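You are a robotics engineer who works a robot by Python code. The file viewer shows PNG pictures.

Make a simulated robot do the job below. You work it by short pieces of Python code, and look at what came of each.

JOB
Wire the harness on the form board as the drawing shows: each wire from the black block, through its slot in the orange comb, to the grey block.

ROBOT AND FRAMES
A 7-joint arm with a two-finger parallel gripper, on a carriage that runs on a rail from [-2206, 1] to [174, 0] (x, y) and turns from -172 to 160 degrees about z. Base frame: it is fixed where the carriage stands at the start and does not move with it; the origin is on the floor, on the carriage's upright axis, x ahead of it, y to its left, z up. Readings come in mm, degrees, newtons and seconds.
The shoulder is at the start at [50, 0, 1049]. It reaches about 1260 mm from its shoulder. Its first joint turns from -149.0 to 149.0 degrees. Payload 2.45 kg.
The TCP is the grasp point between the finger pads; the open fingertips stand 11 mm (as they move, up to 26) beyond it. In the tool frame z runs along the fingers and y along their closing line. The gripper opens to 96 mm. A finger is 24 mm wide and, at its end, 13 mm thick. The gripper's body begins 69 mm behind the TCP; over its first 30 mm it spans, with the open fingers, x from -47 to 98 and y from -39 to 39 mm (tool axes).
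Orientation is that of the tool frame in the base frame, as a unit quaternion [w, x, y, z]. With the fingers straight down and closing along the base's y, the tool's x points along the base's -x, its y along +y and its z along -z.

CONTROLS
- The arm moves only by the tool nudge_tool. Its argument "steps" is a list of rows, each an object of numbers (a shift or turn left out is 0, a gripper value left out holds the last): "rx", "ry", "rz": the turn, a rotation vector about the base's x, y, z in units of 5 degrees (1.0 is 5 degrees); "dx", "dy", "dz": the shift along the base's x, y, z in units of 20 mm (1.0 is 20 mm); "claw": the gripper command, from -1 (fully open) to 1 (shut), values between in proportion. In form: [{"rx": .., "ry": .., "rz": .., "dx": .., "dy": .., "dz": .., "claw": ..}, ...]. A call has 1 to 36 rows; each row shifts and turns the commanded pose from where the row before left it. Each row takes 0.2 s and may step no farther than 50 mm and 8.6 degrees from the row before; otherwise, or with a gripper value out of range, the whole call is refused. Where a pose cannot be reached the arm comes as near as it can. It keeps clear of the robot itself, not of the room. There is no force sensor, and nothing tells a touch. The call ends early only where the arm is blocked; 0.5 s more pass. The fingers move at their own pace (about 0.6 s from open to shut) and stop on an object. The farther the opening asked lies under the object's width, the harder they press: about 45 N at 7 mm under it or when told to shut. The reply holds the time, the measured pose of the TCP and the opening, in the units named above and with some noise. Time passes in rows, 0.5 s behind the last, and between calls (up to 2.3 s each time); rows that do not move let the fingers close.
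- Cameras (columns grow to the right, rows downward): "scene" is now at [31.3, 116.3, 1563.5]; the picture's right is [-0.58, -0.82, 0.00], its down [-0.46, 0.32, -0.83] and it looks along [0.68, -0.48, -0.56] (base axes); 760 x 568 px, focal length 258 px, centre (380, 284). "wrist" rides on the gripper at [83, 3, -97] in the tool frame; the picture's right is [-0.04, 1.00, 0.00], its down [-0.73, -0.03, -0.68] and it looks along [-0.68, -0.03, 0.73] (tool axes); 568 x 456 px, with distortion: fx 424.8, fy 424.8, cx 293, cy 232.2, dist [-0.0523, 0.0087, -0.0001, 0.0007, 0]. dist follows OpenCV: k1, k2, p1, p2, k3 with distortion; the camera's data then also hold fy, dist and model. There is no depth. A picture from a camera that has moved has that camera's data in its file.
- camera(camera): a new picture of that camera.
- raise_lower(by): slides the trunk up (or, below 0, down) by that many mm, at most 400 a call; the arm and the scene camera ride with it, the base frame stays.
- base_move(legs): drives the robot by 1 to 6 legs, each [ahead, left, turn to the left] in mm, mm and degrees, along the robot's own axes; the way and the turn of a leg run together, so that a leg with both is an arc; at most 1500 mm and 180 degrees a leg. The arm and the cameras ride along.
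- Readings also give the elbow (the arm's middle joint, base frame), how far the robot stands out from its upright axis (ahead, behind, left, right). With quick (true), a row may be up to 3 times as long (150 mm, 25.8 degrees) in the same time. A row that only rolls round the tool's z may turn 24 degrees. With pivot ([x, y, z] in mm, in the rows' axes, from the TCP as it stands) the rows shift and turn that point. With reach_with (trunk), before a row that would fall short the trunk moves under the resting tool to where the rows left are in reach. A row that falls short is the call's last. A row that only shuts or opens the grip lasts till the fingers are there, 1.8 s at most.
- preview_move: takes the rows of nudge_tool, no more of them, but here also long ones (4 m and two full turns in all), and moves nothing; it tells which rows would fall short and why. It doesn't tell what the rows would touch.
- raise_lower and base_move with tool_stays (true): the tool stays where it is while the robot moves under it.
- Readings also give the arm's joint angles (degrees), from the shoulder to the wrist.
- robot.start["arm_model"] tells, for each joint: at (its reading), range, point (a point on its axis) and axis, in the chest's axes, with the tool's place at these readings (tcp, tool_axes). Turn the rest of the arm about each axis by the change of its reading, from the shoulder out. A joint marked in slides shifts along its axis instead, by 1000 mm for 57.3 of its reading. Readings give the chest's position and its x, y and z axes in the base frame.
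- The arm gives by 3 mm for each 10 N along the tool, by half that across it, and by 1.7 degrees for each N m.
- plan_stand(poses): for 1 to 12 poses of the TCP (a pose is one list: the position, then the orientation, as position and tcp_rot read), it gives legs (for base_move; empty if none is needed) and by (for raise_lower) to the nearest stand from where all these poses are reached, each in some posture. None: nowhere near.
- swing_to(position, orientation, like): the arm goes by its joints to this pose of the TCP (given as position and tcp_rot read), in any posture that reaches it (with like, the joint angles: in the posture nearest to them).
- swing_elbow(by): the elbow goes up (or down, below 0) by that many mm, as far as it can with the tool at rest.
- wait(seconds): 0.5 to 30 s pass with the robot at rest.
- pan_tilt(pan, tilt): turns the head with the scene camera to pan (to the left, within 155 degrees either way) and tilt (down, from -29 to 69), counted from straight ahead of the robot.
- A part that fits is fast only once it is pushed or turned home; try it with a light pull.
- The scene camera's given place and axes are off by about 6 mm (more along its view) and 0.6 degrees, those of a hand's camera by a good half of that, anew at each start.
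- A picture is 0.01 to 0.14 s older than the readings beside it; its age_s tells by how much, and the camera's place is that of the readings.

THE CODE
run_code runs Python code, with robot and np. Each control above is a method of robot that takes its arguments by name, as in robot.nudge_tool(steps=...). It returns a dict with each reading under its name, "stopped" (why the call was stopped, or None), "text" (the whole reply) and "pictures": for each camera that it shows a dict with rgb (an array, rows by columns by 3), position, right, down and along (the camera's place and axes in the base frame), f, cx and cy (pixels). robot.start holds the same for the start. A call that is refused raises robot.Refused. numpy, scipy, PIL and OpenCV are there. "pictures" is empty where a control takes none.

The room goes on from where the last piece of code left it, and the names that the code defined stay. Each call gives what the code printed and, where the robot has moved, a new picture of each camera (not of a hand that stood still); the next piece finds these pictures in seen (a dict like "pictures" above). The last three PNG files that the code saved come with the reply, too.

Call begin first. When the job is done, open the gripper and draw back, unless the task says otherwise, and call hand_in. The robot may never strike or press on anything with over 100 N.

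Request:
begin()

```text
The code runs in /workdir/runs/start0.
time_s: 0.0
position: [406.9, -546.0, 1140.1]
tcp_rot: [0.001, 0.001, 1.0, 0.0]
grip_width: 96.0
joint angles: [56.8, 115.3, 7.5, 7.5, 0.0, -115.2, -56.8]
elbow: [359.4, -470.8, 1315.5]
trunk travel left (down, up): [-554.0, 156.0]
robot x, y, heading: [-0.9, -0.0, 0.4]
stands out: [459.0, 2416.0, 280.0, 616.0]
chest position: [0.6, 0.2, 1050.0]
chest axes: [[1.0, 0.0, 0.0], [0.0, 1.0, 0.0], [0.0, 0.0, 1.0]]
head pan, tilt: [-35.1, 34.3]
at 0 s; pictures: scene, wrist
```

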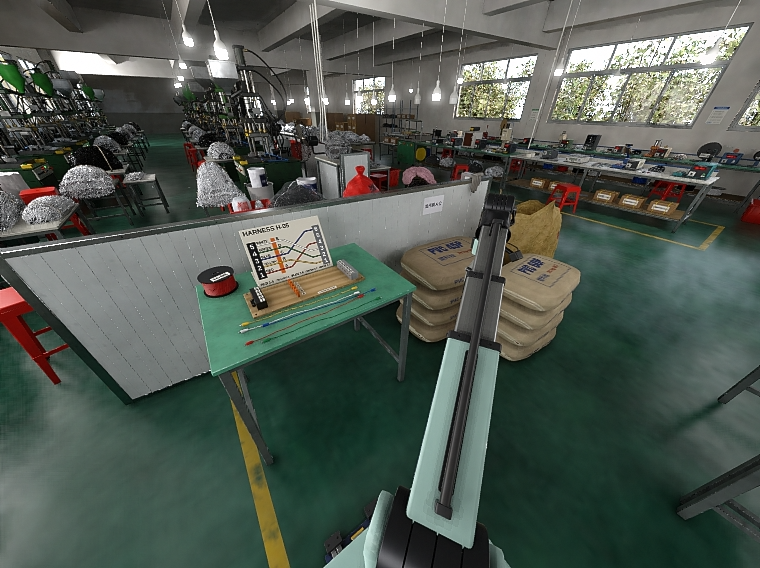

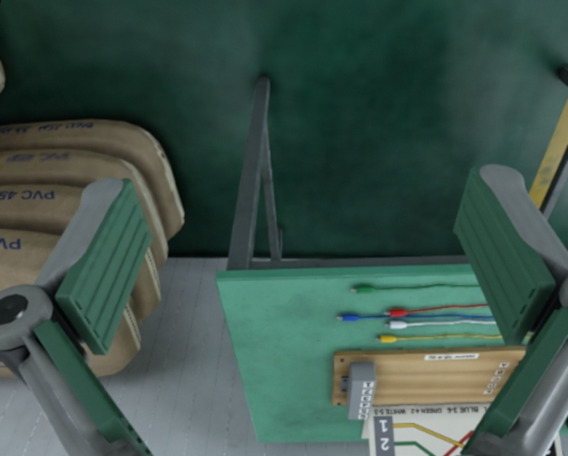

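```python
import numpy as np, cv2
from PIL import Image
print({k:v for k,v in robot.start.items() if k not in ('pictures','text')})
for k,p in robot.start['pictures'].items():
    print(k,{a:b for a,b in p.items() if a!='rgb'})
im=robot.start['pictures']['scene']['rgb']
Image.fromarray(im[195:385,180:430]).resize((1250,950),Image.LANCZOS).save('a.png')
```

```text
{'stopped': None, 'time_s': 0.0, 'position': [406.9, -546.0, 1140.1], 'tcp_rot': [0.001, 0.001, 1.0, 0.0], 'grip_width': 96.0, 'joint angles': [56.8, 115.3, 7.5, 7.5, 0.0, -115.2, -56.8], 'elbow': [359.4, -470.8, 1315.5], 'trunk travel left (down, up)': [-554.0, 156.0], 'robot x, y, heading': [-0.9, -0.0, 0.4], 'stands out': [459.0, 2416.0, 280.0, 616.0], 'chest position': [0.6, 0.2, 1050.0], 'chest axes': [[1.0, 0.0, 0.0], [0.0, 1.0, 0.0], [0.0, 0.0, 1.0]], 'head pan, tilt': [-35.1, 34.3], 'arm_model': {'at': [56.77, 115.31, 7.47, 7.54, 0.0, -115.16, -56.77], 'range': [[-147.0, 147.0], [38.0, 138.0], [0.0, 17.0], [0.0, 17.0], [-164.0, 164.0], [-115.0, 115.0], [-172.0, 172.0]], 'point': [[50.0, 0.0, -130.0], [50.0, 0.0, 0.0], [283.0, -355.8, 201.1], [358.2, -470.5, 265.9], [358.2, -470.5, 265.9], [407.7, -546.1, 308.7], [407.8, -546.2, 243.7]], 'axis': [[0.0, 0.0, -1.0], [-0.8365, -0.5479, 0.0], [0.4954, -0.7562, 0.4275], [0.4954, -0.7562, 0.4275], [0.4954, -0.7562, 0.4275], [-0.8365, -0.5479, 0.0], [0.0013, -0.0021, -1.0]], 'slides': [False, False, True, True, False, False, False], 'tcp': [408.0, -546.5, 92.1], 'tool_axes': [[-1.0, 0.0, -0.0013], [0.0, 1.0, -0.0021], [0.0013, -0.0021, -1.0]]}}
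scene {'position': array([  31.3,  116.3, 1563.5]), 'right': array([-0.5754, -0.8179,  0.    ]), 'down': array([-0.4605,  0.324 , -0.8264]), 'along': array([ 0.6759, -0.4755, -0.563 ]), 'f': 257.6, 'cx': 380.0, 'cy': 284.0, 'age_s': 0.019}
wrist {'position': array([ 324.7, -542.1, 1237.6]), 'right': array([ 0.04  ,  0.9992, -0.0015]), 'down': array([ 0.733 , -0.0282,  0.6796]), 'along': array([ 0.6791, -0.0283, -0.7335]), 'f': 424.8, 'cx': 293.0, 'cy': 232.2, 'fy': 424.8, 'dist': array([-0.0523,  0.0087, -0.0001,  0.0007,  0.    ]), 'model': 'radial', 'age_s': 0.022}
at 0 s; pictures: a.png
```

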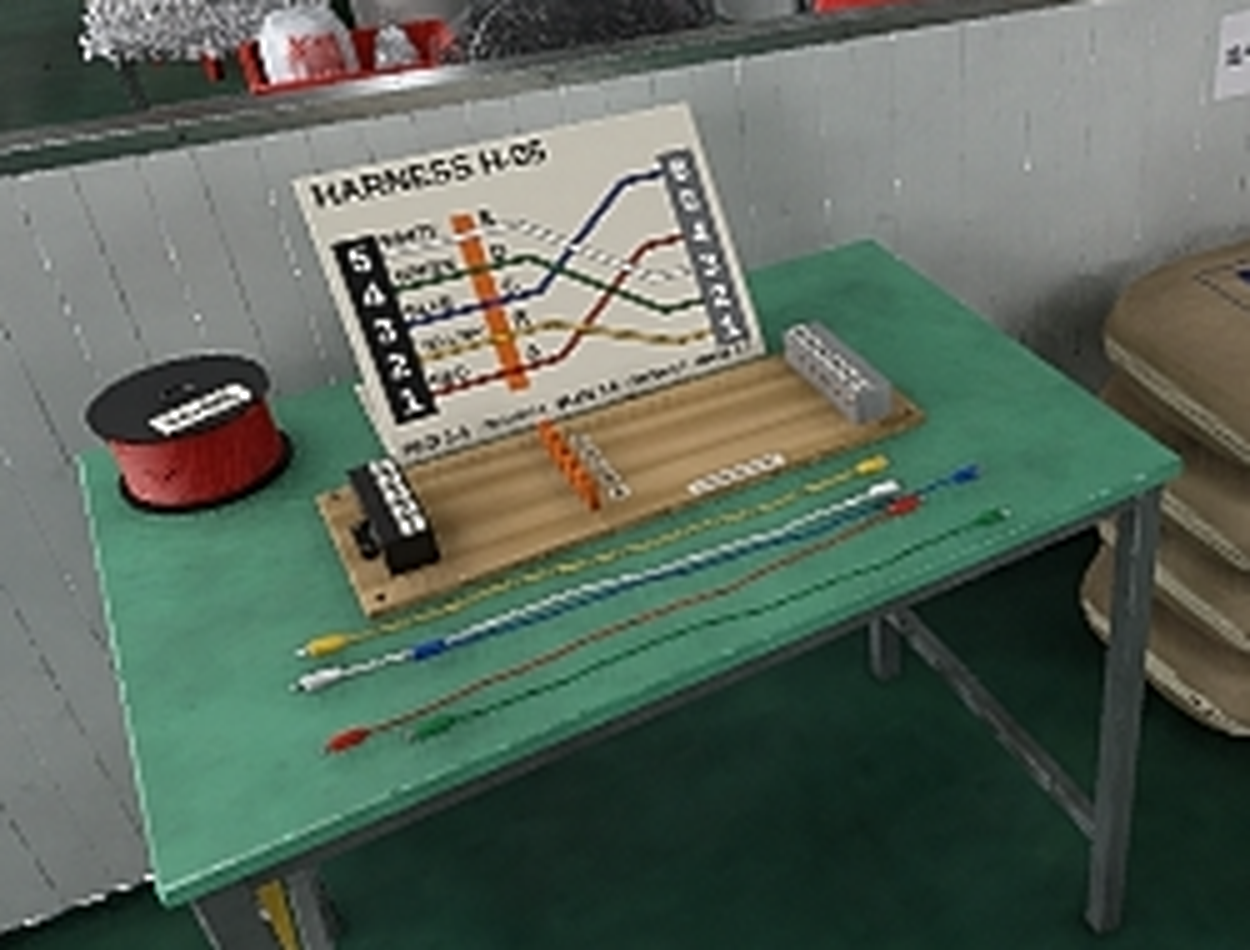

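```python
import time
from scipy.spatial.transform import Rotation as Rot
np.set_printoptions(precision=1,suppress=True,linewidth=160)
def ray(p,uv):
    u,v=uv
    if 'dist' in p:
        K=np.array([[p['f'],0,p['cx']],[0,p.get('fy',p['f']),p['cy']],[0,0,1]])
        x,y=cv2.undistortPoints(np.array([[[u,v]]],float),K,np.array(p['dist']))[0,0]
    else:
        x,y=(u-p['cx'])/p['f'],(v-p['cy'])/p['f']
    d=x*np.array(p['right'])+y*np.array(p['down'])+np.array(p['along'])
    return np.array(p['position'],float),d/np.linalg.norm(d)
def onz(p,uv,z):
    o,d=ray(p,uv); return o+d*(z-o[2])/d[2]
def proj(p,X):
    X=np.atleast_2d(np.array(X,float))-np.array(p['position'])
    c=np.stack([X@p['right'],X@p['down'],X@p['along']],1)
    K=np.array([[p['f'],0,p['cx']],[0,p.get('fy',p['f']),p['cy']],[0,0,1]])
    uv,_=cv2.projectPoints(c,np.zeros(3),np.zeros(3),K,np.array(p.get('dist',np.zeros(5)),float))
    return uv[:,0]
def tri(obs):
    A=np.zeros((3,3));b=np.zeros(3)
    for p,uv in obs:
        o,d=ray(p,uv);M=np.eye(3)-np.outer(d,d);A+=M;b+=M@o
    X=np.linalg.solve(A,b)
    return X,[np.round(proj(p,X)[0]-uv,1) for p,uv in obs]
S0=robot.start['pictures']['scene'];W0=robot.start['pictures']['wrist']
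def sc(u,v): return (180+u/5-0.4,195+v/5-0.4)
print(tri([(S0,sc(1183,462)),(W0,(217,273))]))
print(tri([(S0,sc(872,240)),(W0,(258,442))]))
print(tri([(S0,sc(928,412)),(W0,(333,351))]))
print(tri([(S0,sc(965,472)),(W0,(349,317))]))
print(tri([(S0,sc(990,517)),(W0,(364,290))]))
print(tri([(S0,sc(873,465)),(W0,(388,339))]))
```

```text
(array([ 838.2, -687.3,  777.8]), [array([0.1, 0.3]), array([-0.1,  1. ])])
(array([1475.8, -680. ,  799. ]), [array([ 0. , -0.6]), array([ 0.6, -1.7])])
(array([1040.5, -495.8,  803.9]), [array([0.1, 0.5]), array([-0.2,  1.6])])
(array([ 931.2, -470.5,  801.3]), [array([-0., -0.]), array([ 0., -0.])])
(array([ 857.6, -450. ,  800.5]), [array([-0.1, -0.4]), array([ 0.1, -1.1])])
(array([ 991.4, -397.2,  806.8]), [array([-0.1, -0.3]), array([ 0.1, -0.8])])
at 0 s; pictures: none, as the robot has not moved
```

```python
for n,(u,v),z in [('tblNL',(165,893),790),('tblNR',(1183,462),790),('tblFR',(872,240),790),('tblFL',(80,455),790),('brdNL',(370,615),800),('brdNR',(928,412),800),('brdFL',(316,495),800),('blackN',(415,535),835),('blackF',(375,462),835),('greyN',(870,385),835),('greyF',(805,325),835),('combN',(595,500),810),('combF',(545,430),810),
 ('yL',(322,646),795),('yR',(873,465),795),('wL',(320,681),795),('wR',(882,487),795),('bL',(428,650),795),('bR',(965,472),795),('rL',(347,740),795),('rR',(903,506),795),('gL',(432,729),795),('gR',(990,517),795),('drawBL',(397,460),800),('drawBR',(765,355),800),('spool',(180,400),860)]:
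    print(n,onz(S0,sc(u,v),z))
print([a for a in dir(robot) if not a.startswith('_')])
```

```text
tblNL [842.3 269.5 790. ]
tblNR [ 827.8 -676.2  790. ]
tblFR [1484.1 -683.9  790. ]
tblFL [1508.4  268.8  790. ]
brdNL [1053.6   80.   800. ]
brdNR [1050.4 -501.4  800. ]
brdFL [1272.3   80.5  800. ]
blackN [1097.6   21.5  835. ]
blackF [1240.7   22.7  835. ]
greyN [1085.4 -450.8  835. ]
greyF [1244.9 -456.4  835. ]
combN [1089.9 -140.8  810. ]
combF [1240.7 -142.4  810. ]
yL [1042.2  123.4  795. ]
yR [1003.8 -404.1  795. ]
wL [997.8 134.  795. ]
wR [ 965.  -391.8  795. ]
bL [984.4  49.9 795. ]
bR [ 938.4 -475.3  795. ]
rL [915.2 130.8 795. ]
rR [ 925.4 -392.5  795. ]
gL [888.4  72.3 795. ]
gR [ 860.9 -452.9  795. ]
drawBL [1289.5   -1.4  800. ]
drawBR [1265.5 -411.1  800. ]
spool [1430.7  162.1  860. ]
['Refused', 'start']
at 0 s; pictures: none, as the robot has not moved
```

```python
r=robot.base_move(legs=[[174,0,0]])
print(r['text'])
ST={'r':r}
def q2R(q): return Rot.from_quat([q[1],q[2],q[3],q[0]])
def R2q(R):
    q=R.as_quat(); return [float(q[3]),float(q[0]),float(q[1]),float(q[2])]
RD=q2R([0,0,1,0])
def rows_to(p0,R0,p1,R1,step=40,astep=7,claw=None):
    d=np.array(p1,float)-np.array(p0,float); rv=(R1*R0.inv()).as_rotvec(degrees=True)
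    n=max(1,int(np.ceil(max(np.linalg.norm(d)/step,np.linalg.norm(rv)/astep))))
    row=dict(dx=d[0]/n/20,dy=d[1]/n/20,dz=d[2]/n/20,rx=rv[0]/n/5,ry=rv[1]/n/5,rz=rv[2]/n/5)
    row={k:float(v) for k,v in row.items()}
    if claw is not None: row['claw']=claw
    return [dict(row) for _ in range(n)]
rows=rows_to(r['position'],q2R(r['tcp_rot']),[850,-210,1100],RD)
print(robot.preview_move(steps=rows)['text'])
```

```text
time_s: 1.6
position: [579.4, -546.1, 1139.5]
tcp_rot: [0.001, 0.001, 1.0, 0.0]
grip_width: 96.0
joint angles: [56.8, 115.3, 7.5, 7.5, 0.0, -115.2, -56.8]
elbow: [529.2, -470.0, 1314.6]
trunk travel left (down, up): [-554.0, 156.0]
robot x, y, heading: [174.9, 0.6, -0.1]
stands out: [459.0, 2587.0, 280.0, 616.0]
chest position: [170.9, 1.5, 1048.2]
chest axes: [[1.0, 0.0, -0.0003], [0.0, 1.0, 0.0], [0.0003, 0.0, 1.0]]
head pan, tilt: [-35.1, 34.3]
every row is in reach
at 2 s; pictures: scene, wrist
```

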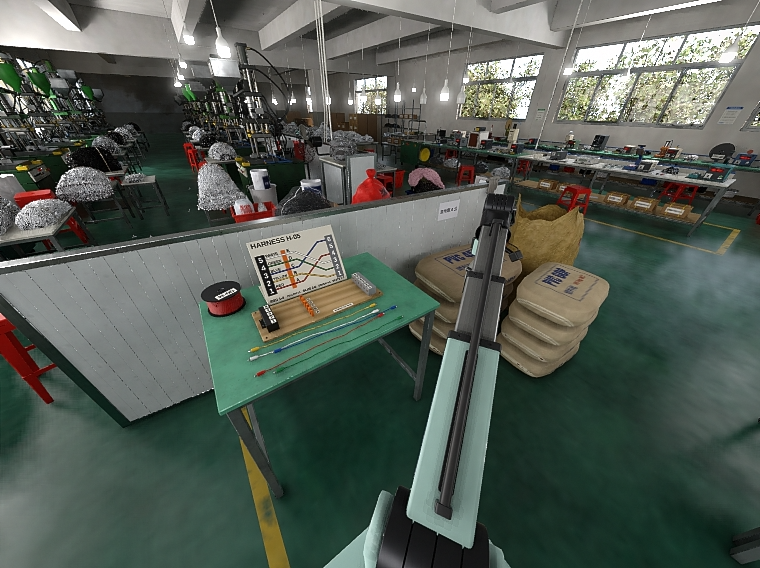

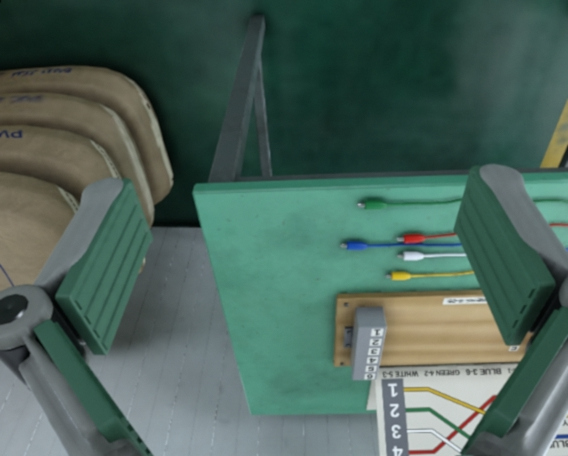

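```python
S1=seen['scene'];W1=seen['wrist']
r=robot.nudge_tool(steps=rows); print(r['text'])
print(r['pictures'].keys())
W2=robot.camera(camera='wrist')['pictures']['wrist']
Image.fromarray(W2['rgb'][::-1,::-1]).resize((1420,1140),Image.LANCZOS).save('a.png')
```

```text
time_s: 4.5
position: [850.9, -210.9, 1101.1]
tcp_rot: [0.001, 0.001, 1.0, -0.001]
grip_width: 96.0
joint angles: [18.4, 112.1, 7.3, 7.3, -0.2, -112.0, -18.5]
elbow: [762.7, -179.1, 1278.1]
joints allow a turn about the tool's z of: [190.0, -150.0]
trunk travel left (down, up): [-554.0, 156.0]
robot x, y, heading: [175.4, 0.6, -0.1]
stands out: [726.0, 2587.0, 280.0, 280.0]
chest position: [171.1, 1.6, 1048.2]
chest axes: [[1.0, 0.0, 0.0], [0.0, 1.0, 0.0], [0.0, 0.0, 1.0]]
head pan, tilt: [-35.1, 34.3]
dict_keys([])
at 4 s; pictures: scene, wrist, a.png
```

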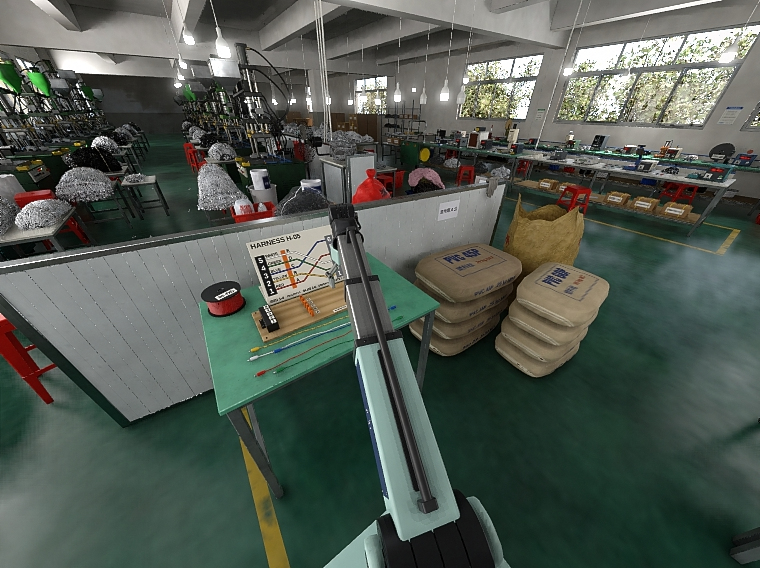

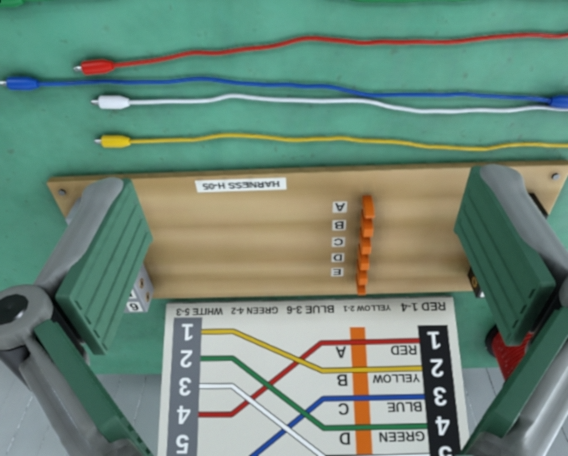

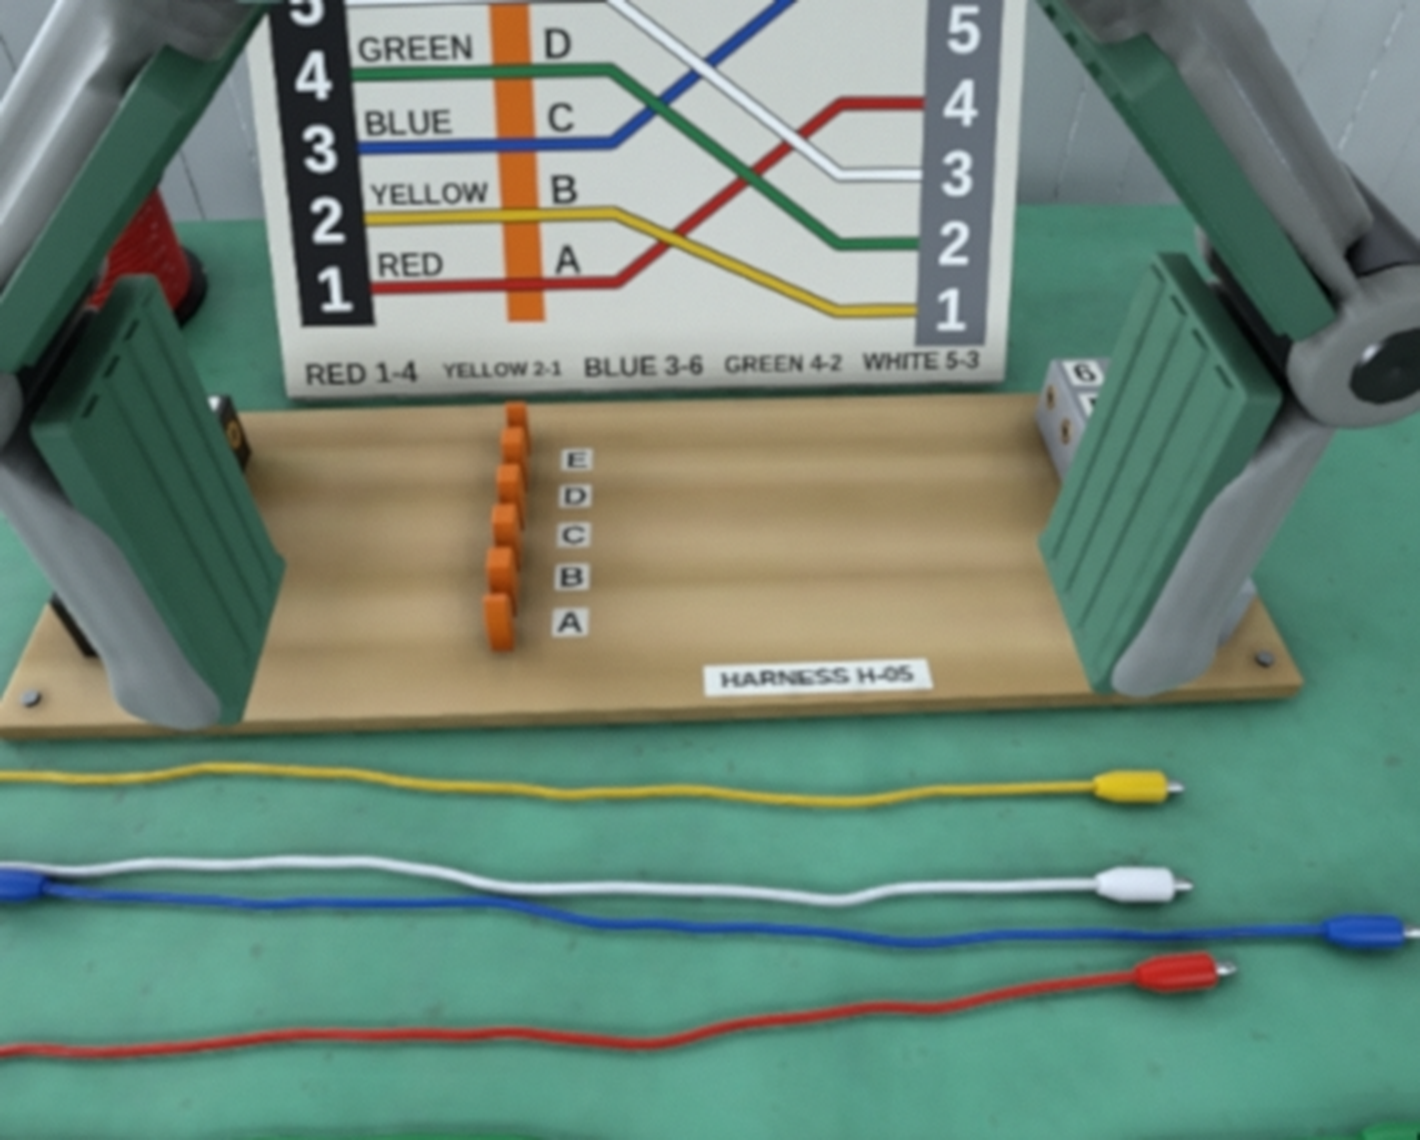

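```python
import pickle
PICS={}
PICS['W0']=W0;PICS['W1']=W1;PICS['W2']=W2
def upd(r):
    if 'position' in r: ST['r']=r
    return r
upd(r)
def cur():
    r=ST['r']; return np.array(r['position'],float),q2R(r['tcp_rot'])
def ori(yaw=0,tx=0,ty=0):
    # yaw about z of the straight-down pose, then lean about base x, then base y
    return Rot.from_euler('y',ty,degrees=True)*Rot.from_euler('x',tx,degrees=True)*Rot.from_euler('z',yaw,degrees=True)*RD
def short(r):
    R=q2R(r['tcp_rot'])
    print('pos',r['position'],'q',r['tcp_rot'],'w',r['grip_width'],'j',r['joint angles'],'stopped',r['stopped'])
def send(rows,v=True,**kw):
    r=None
    for i in range(0,len(rows),36):
        r=upd(robot.nudge_tool(steps=rows[i:i+36],**kw))
        if r['stopped']:
            print('STOPPED',r['text']);break
    if v: short(r)
    return r
def go(p,R=None,step=40,astep=7,claw=None,v=True,check=True):
    p0,R0=cur()
    if R is None: R=R0
    rows=rows_to(p0,R0,p,R,step,astep,claw)
    if check:
        t=robot.preview_move(steps=rows_to(p0,R0,p,R,max(step,40),max(astep,7)))['text']
        if 'every row is in reach' not in t:
            raise RuntimeError(t)
    return send(rows,v)
def rel(d,step=40,claw=None,v=True):
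    return send(rows_to([0,0,0],RD,d,RD,step,7,claw),v)
def snap(name=None):
    r=robot.camera(camera='wrist'); p=r['pictures']['wrist']
    p=dict(p); p['tcp']=ST['r']['position']; p['q']=ST['r']['tcp_rot']; p['w']=ST['r']['grip_width']
    if 'position' in r: p['tcp']=r['position'];p['q']=r['tcp_rot']
    if name: PICS[name]=p
    return p
def show(p,fn='a.png',box=None,s=2.5,grid=True,pts=None):
    im=p['rgb']
    x0,y0,x1,y1=box or (0,0,im.shape[1],im.shape[0])
    c=cv2.resize(np.ascontiguousarray(im[y0:y1,x0:x1]),None,fx=s,fy=s,interpolation=cv2.INTER_CUBIC)
    f=lambda u,v:(int(round((u-x0+.5)*s-.5)),int(round((v-y0+.5)*s-.5)))
    if grid:
        g=50 if s<4 else (20 if s<7 else 10)
        for u in range((x0//g+1)*g,x1,g):
            a=f(u,y0)[0];cv2.line(c,(a,0),(a,10),(255,255,0),1);cv2.putText(c,str(u),(a-12,22),0,.4,(255,255,0),1)
        for v in range((y0//g+1)*g,y1,g):
            a=f(x0,v)[1];cv2.line(c,(0,a),(10,a),(255,255,0),1);cv2.putText(c,str(v),(12,a+4),0,.4,(255,255,0),1)
    if pts is not None:
        for u,v in pts:
            if abs(u)<3000 and abs(v)<3000: cv2.drawMarker(c,f(u,v),(255,0,255),cv2.MARKER_CROSS,10,1)
    Image.fromarray(c).save(fn)
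go([1100,-200,1000],ori(90))
rr=robot.camera(camera='wrist'); print(rr['text'],rr.keys())
p=snap('A1'); show(p)
```

```text
pos [1100.8, -199.3, 999.6] q [0.002, 0.708, -0.706, 0.004] w 96.0 j [12.7, 100.6, 13.0, 13.1, -0.3, -100.3, -103.0] stopped None
taken dict_keys(['stopped', 'text', 'taken', 'pictures'])
at 8 s; pictures: scene, wrist, a.png
```

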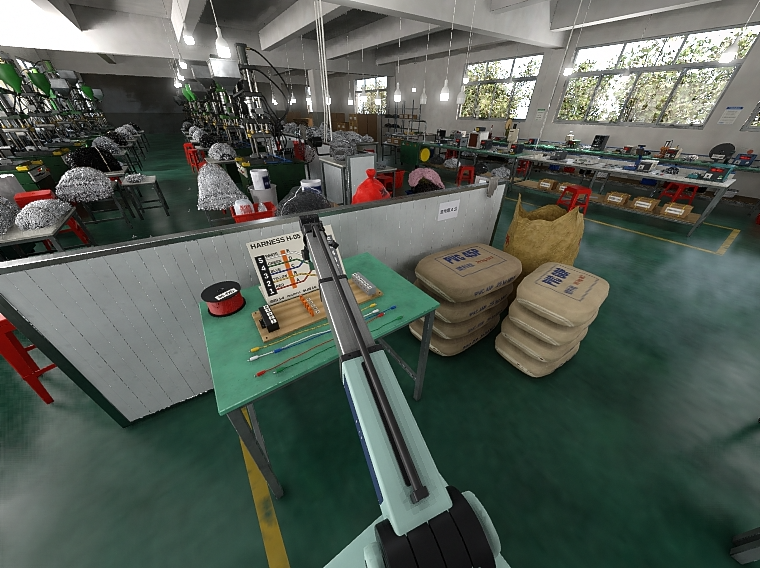

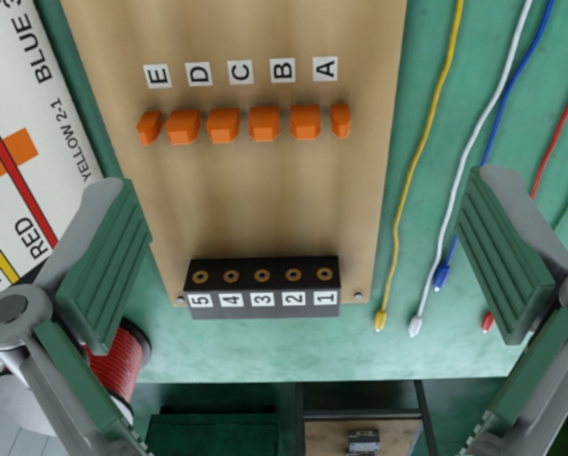

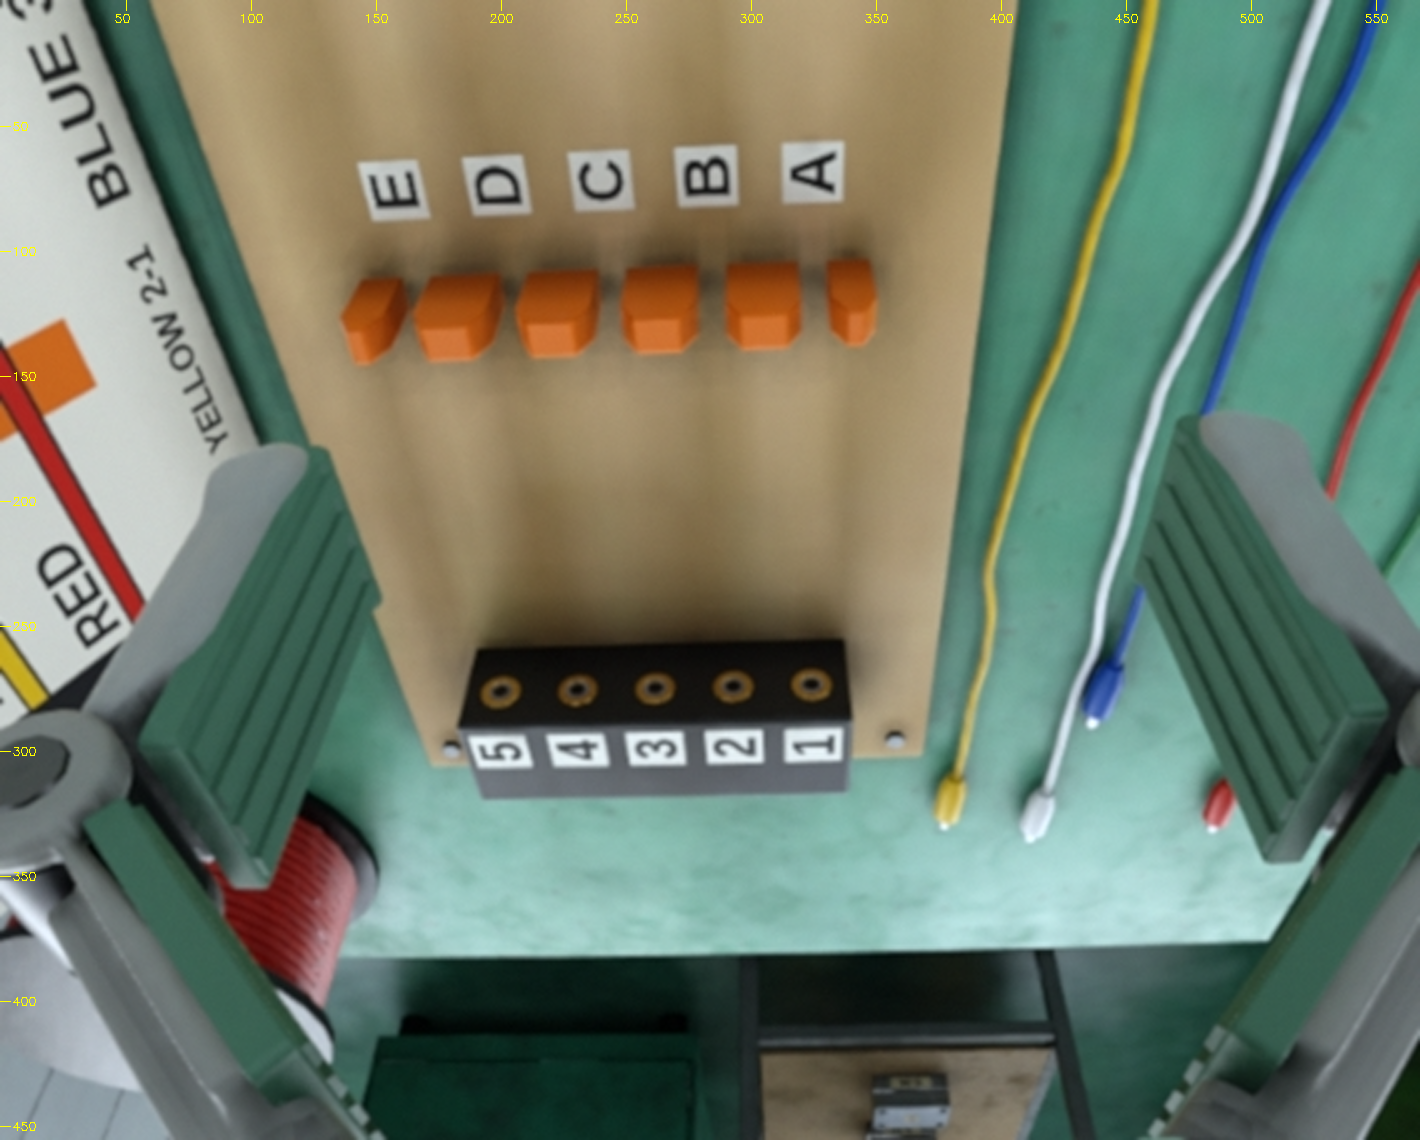

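```python
def settle(): 
    return upd(robot.wait(seconds=0.5))
go([1140,-110,920],ori(90)); settle(); p=snap('A2'); show(p,'a.png')
go([1120,-220,900],ori(90)); settle(); p=snap('A3'); show(p,'b.png')
```

```text
pos [1139.1, -109.7, 919.3] q [-0.002, 0.708, -0.706, -0.002] w 96.0 j [6.9, 95.4, 13.4, 13.4, 0.3, -95.5, -97.0] stopped None
pos [1119.3, -220.8, 900.4] q [0.003, -0.706, 0.709, 0.002] w 96.0 j [13.9, 94.2, 13.4, 13.4, 0.3, -94.3, -103.6] stopped None
at 11 s; pictures: scene, wrist, a.png, b.png
```

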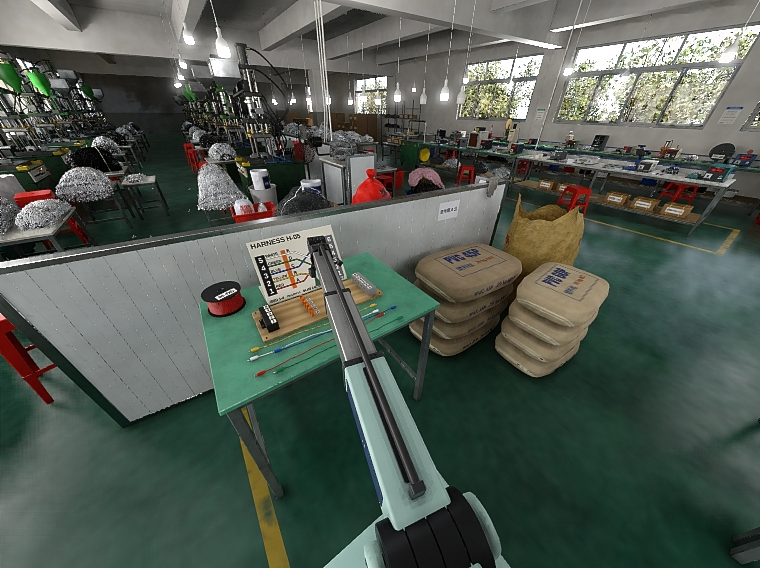

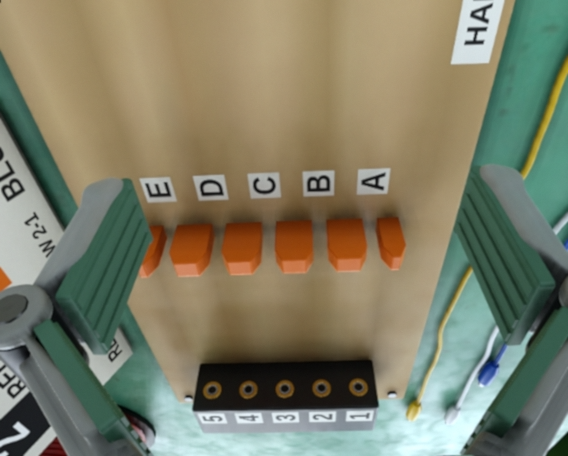

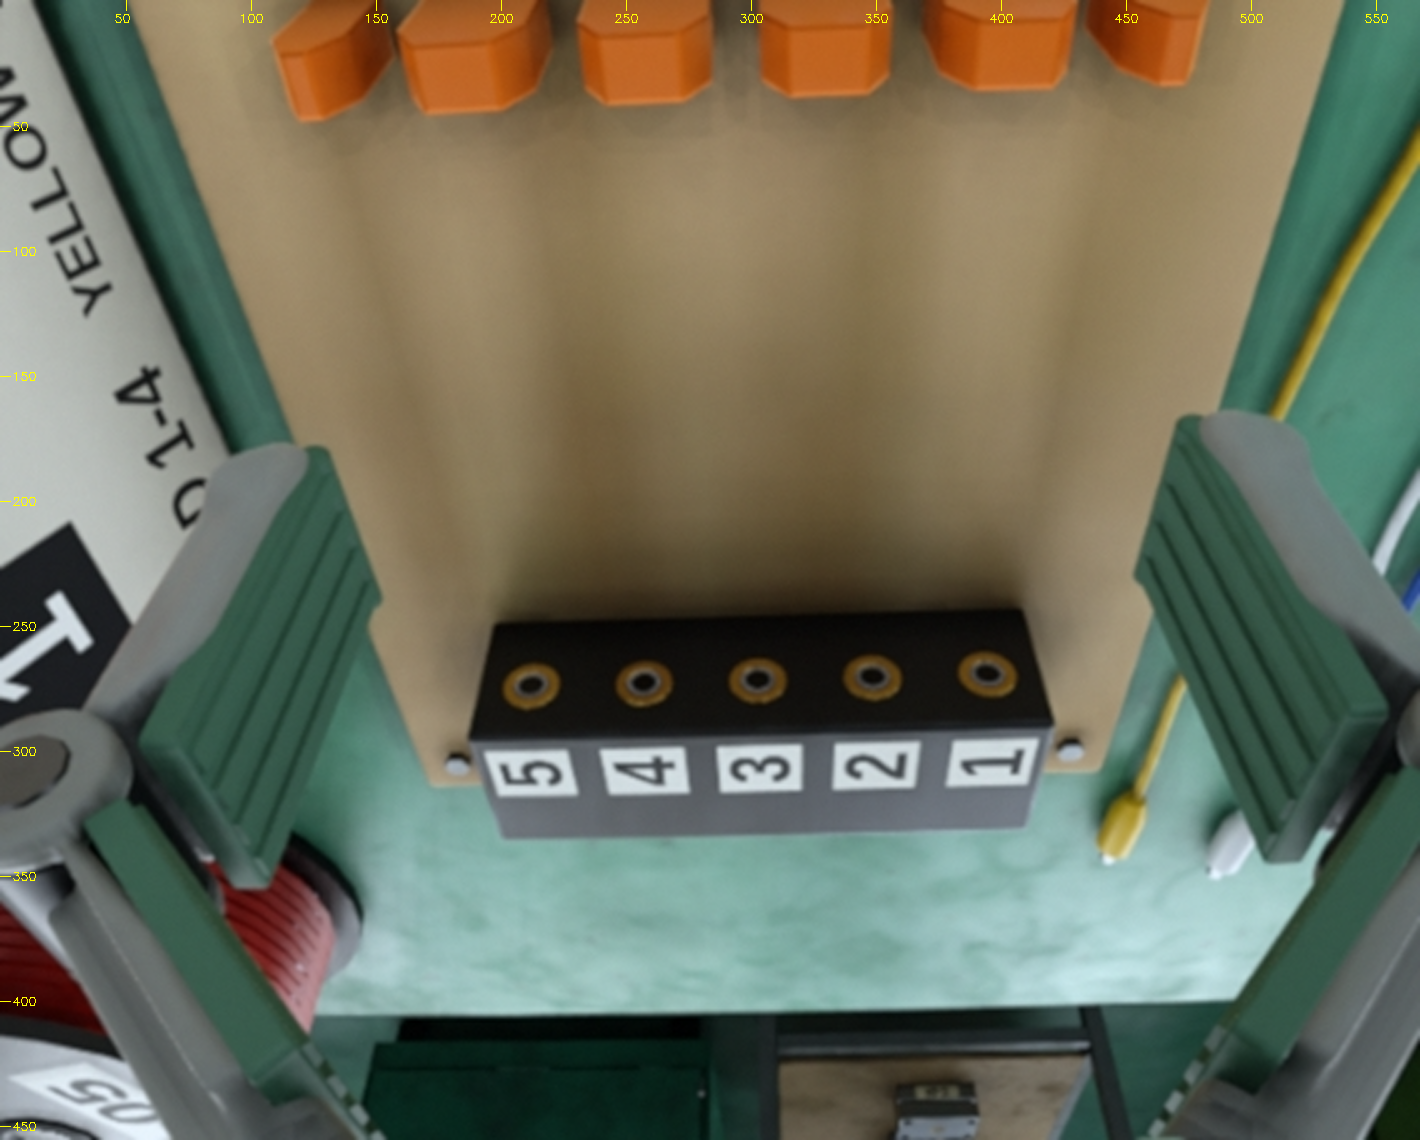

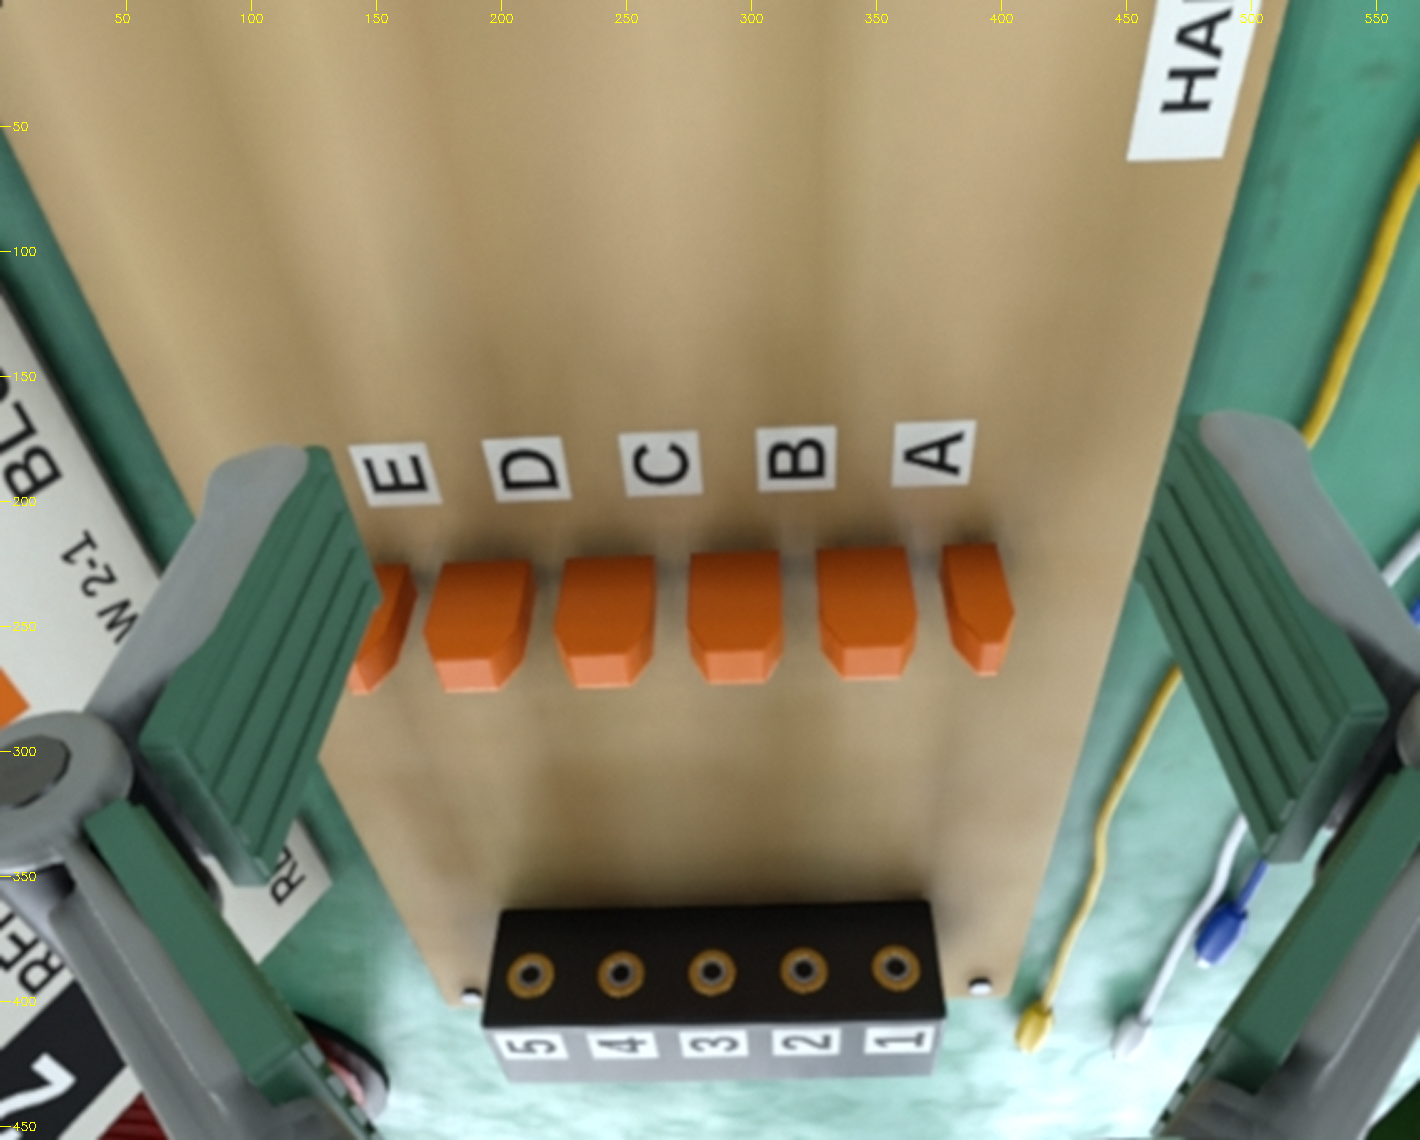

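```python
go([1100,-220,980],ori(0)); settle(); p=snap('C1')
go([1110,-220,980],ori(-90)); settle(); p=snap('B1'); show(p,'a.png')
go([1140,-330,920],ori(-90)); settle(); p=snap('B2'); show(p,'b.png')
go([1120,-70,930],ori(-90)); settle(); p=snap('B3'); show(p,'c.png')
```

```text
pos [1100.0, -218.6, 980.7] q [0.0, 0.001, 1.0, 0.001] w 96.0 j [14.0, 99.3, 13.1, 13.1, 0.1, -99.4, -13.9] stopped None
pos [1110.2, -219.3, 979.2] q [-0.001, 0.706, 0.708, 0.0] w 96.0 j [13.9, 99.2, 13.4, 13.4, 0.0, -99.2, 75.9] stopped None
pos [1140.1, -330.9, 921.5] q [-0.002, 0.705, 0.709, 0.0] w 96.0 j [19.8, 95.3, 14.9, 15.0, 0.1, -95.4, 69.9] stopped None
pos [1120.7, -70.8, 931.5] q [-0.001, 0.709, 0.705, 0.0] w 96.0 j [4.5, 96.3, 12.8, 12.8, -0.1, -96.3, 85.8] stopped None
at 23 s; pictures: scene, wrist, a.png, b.png, c.png
```

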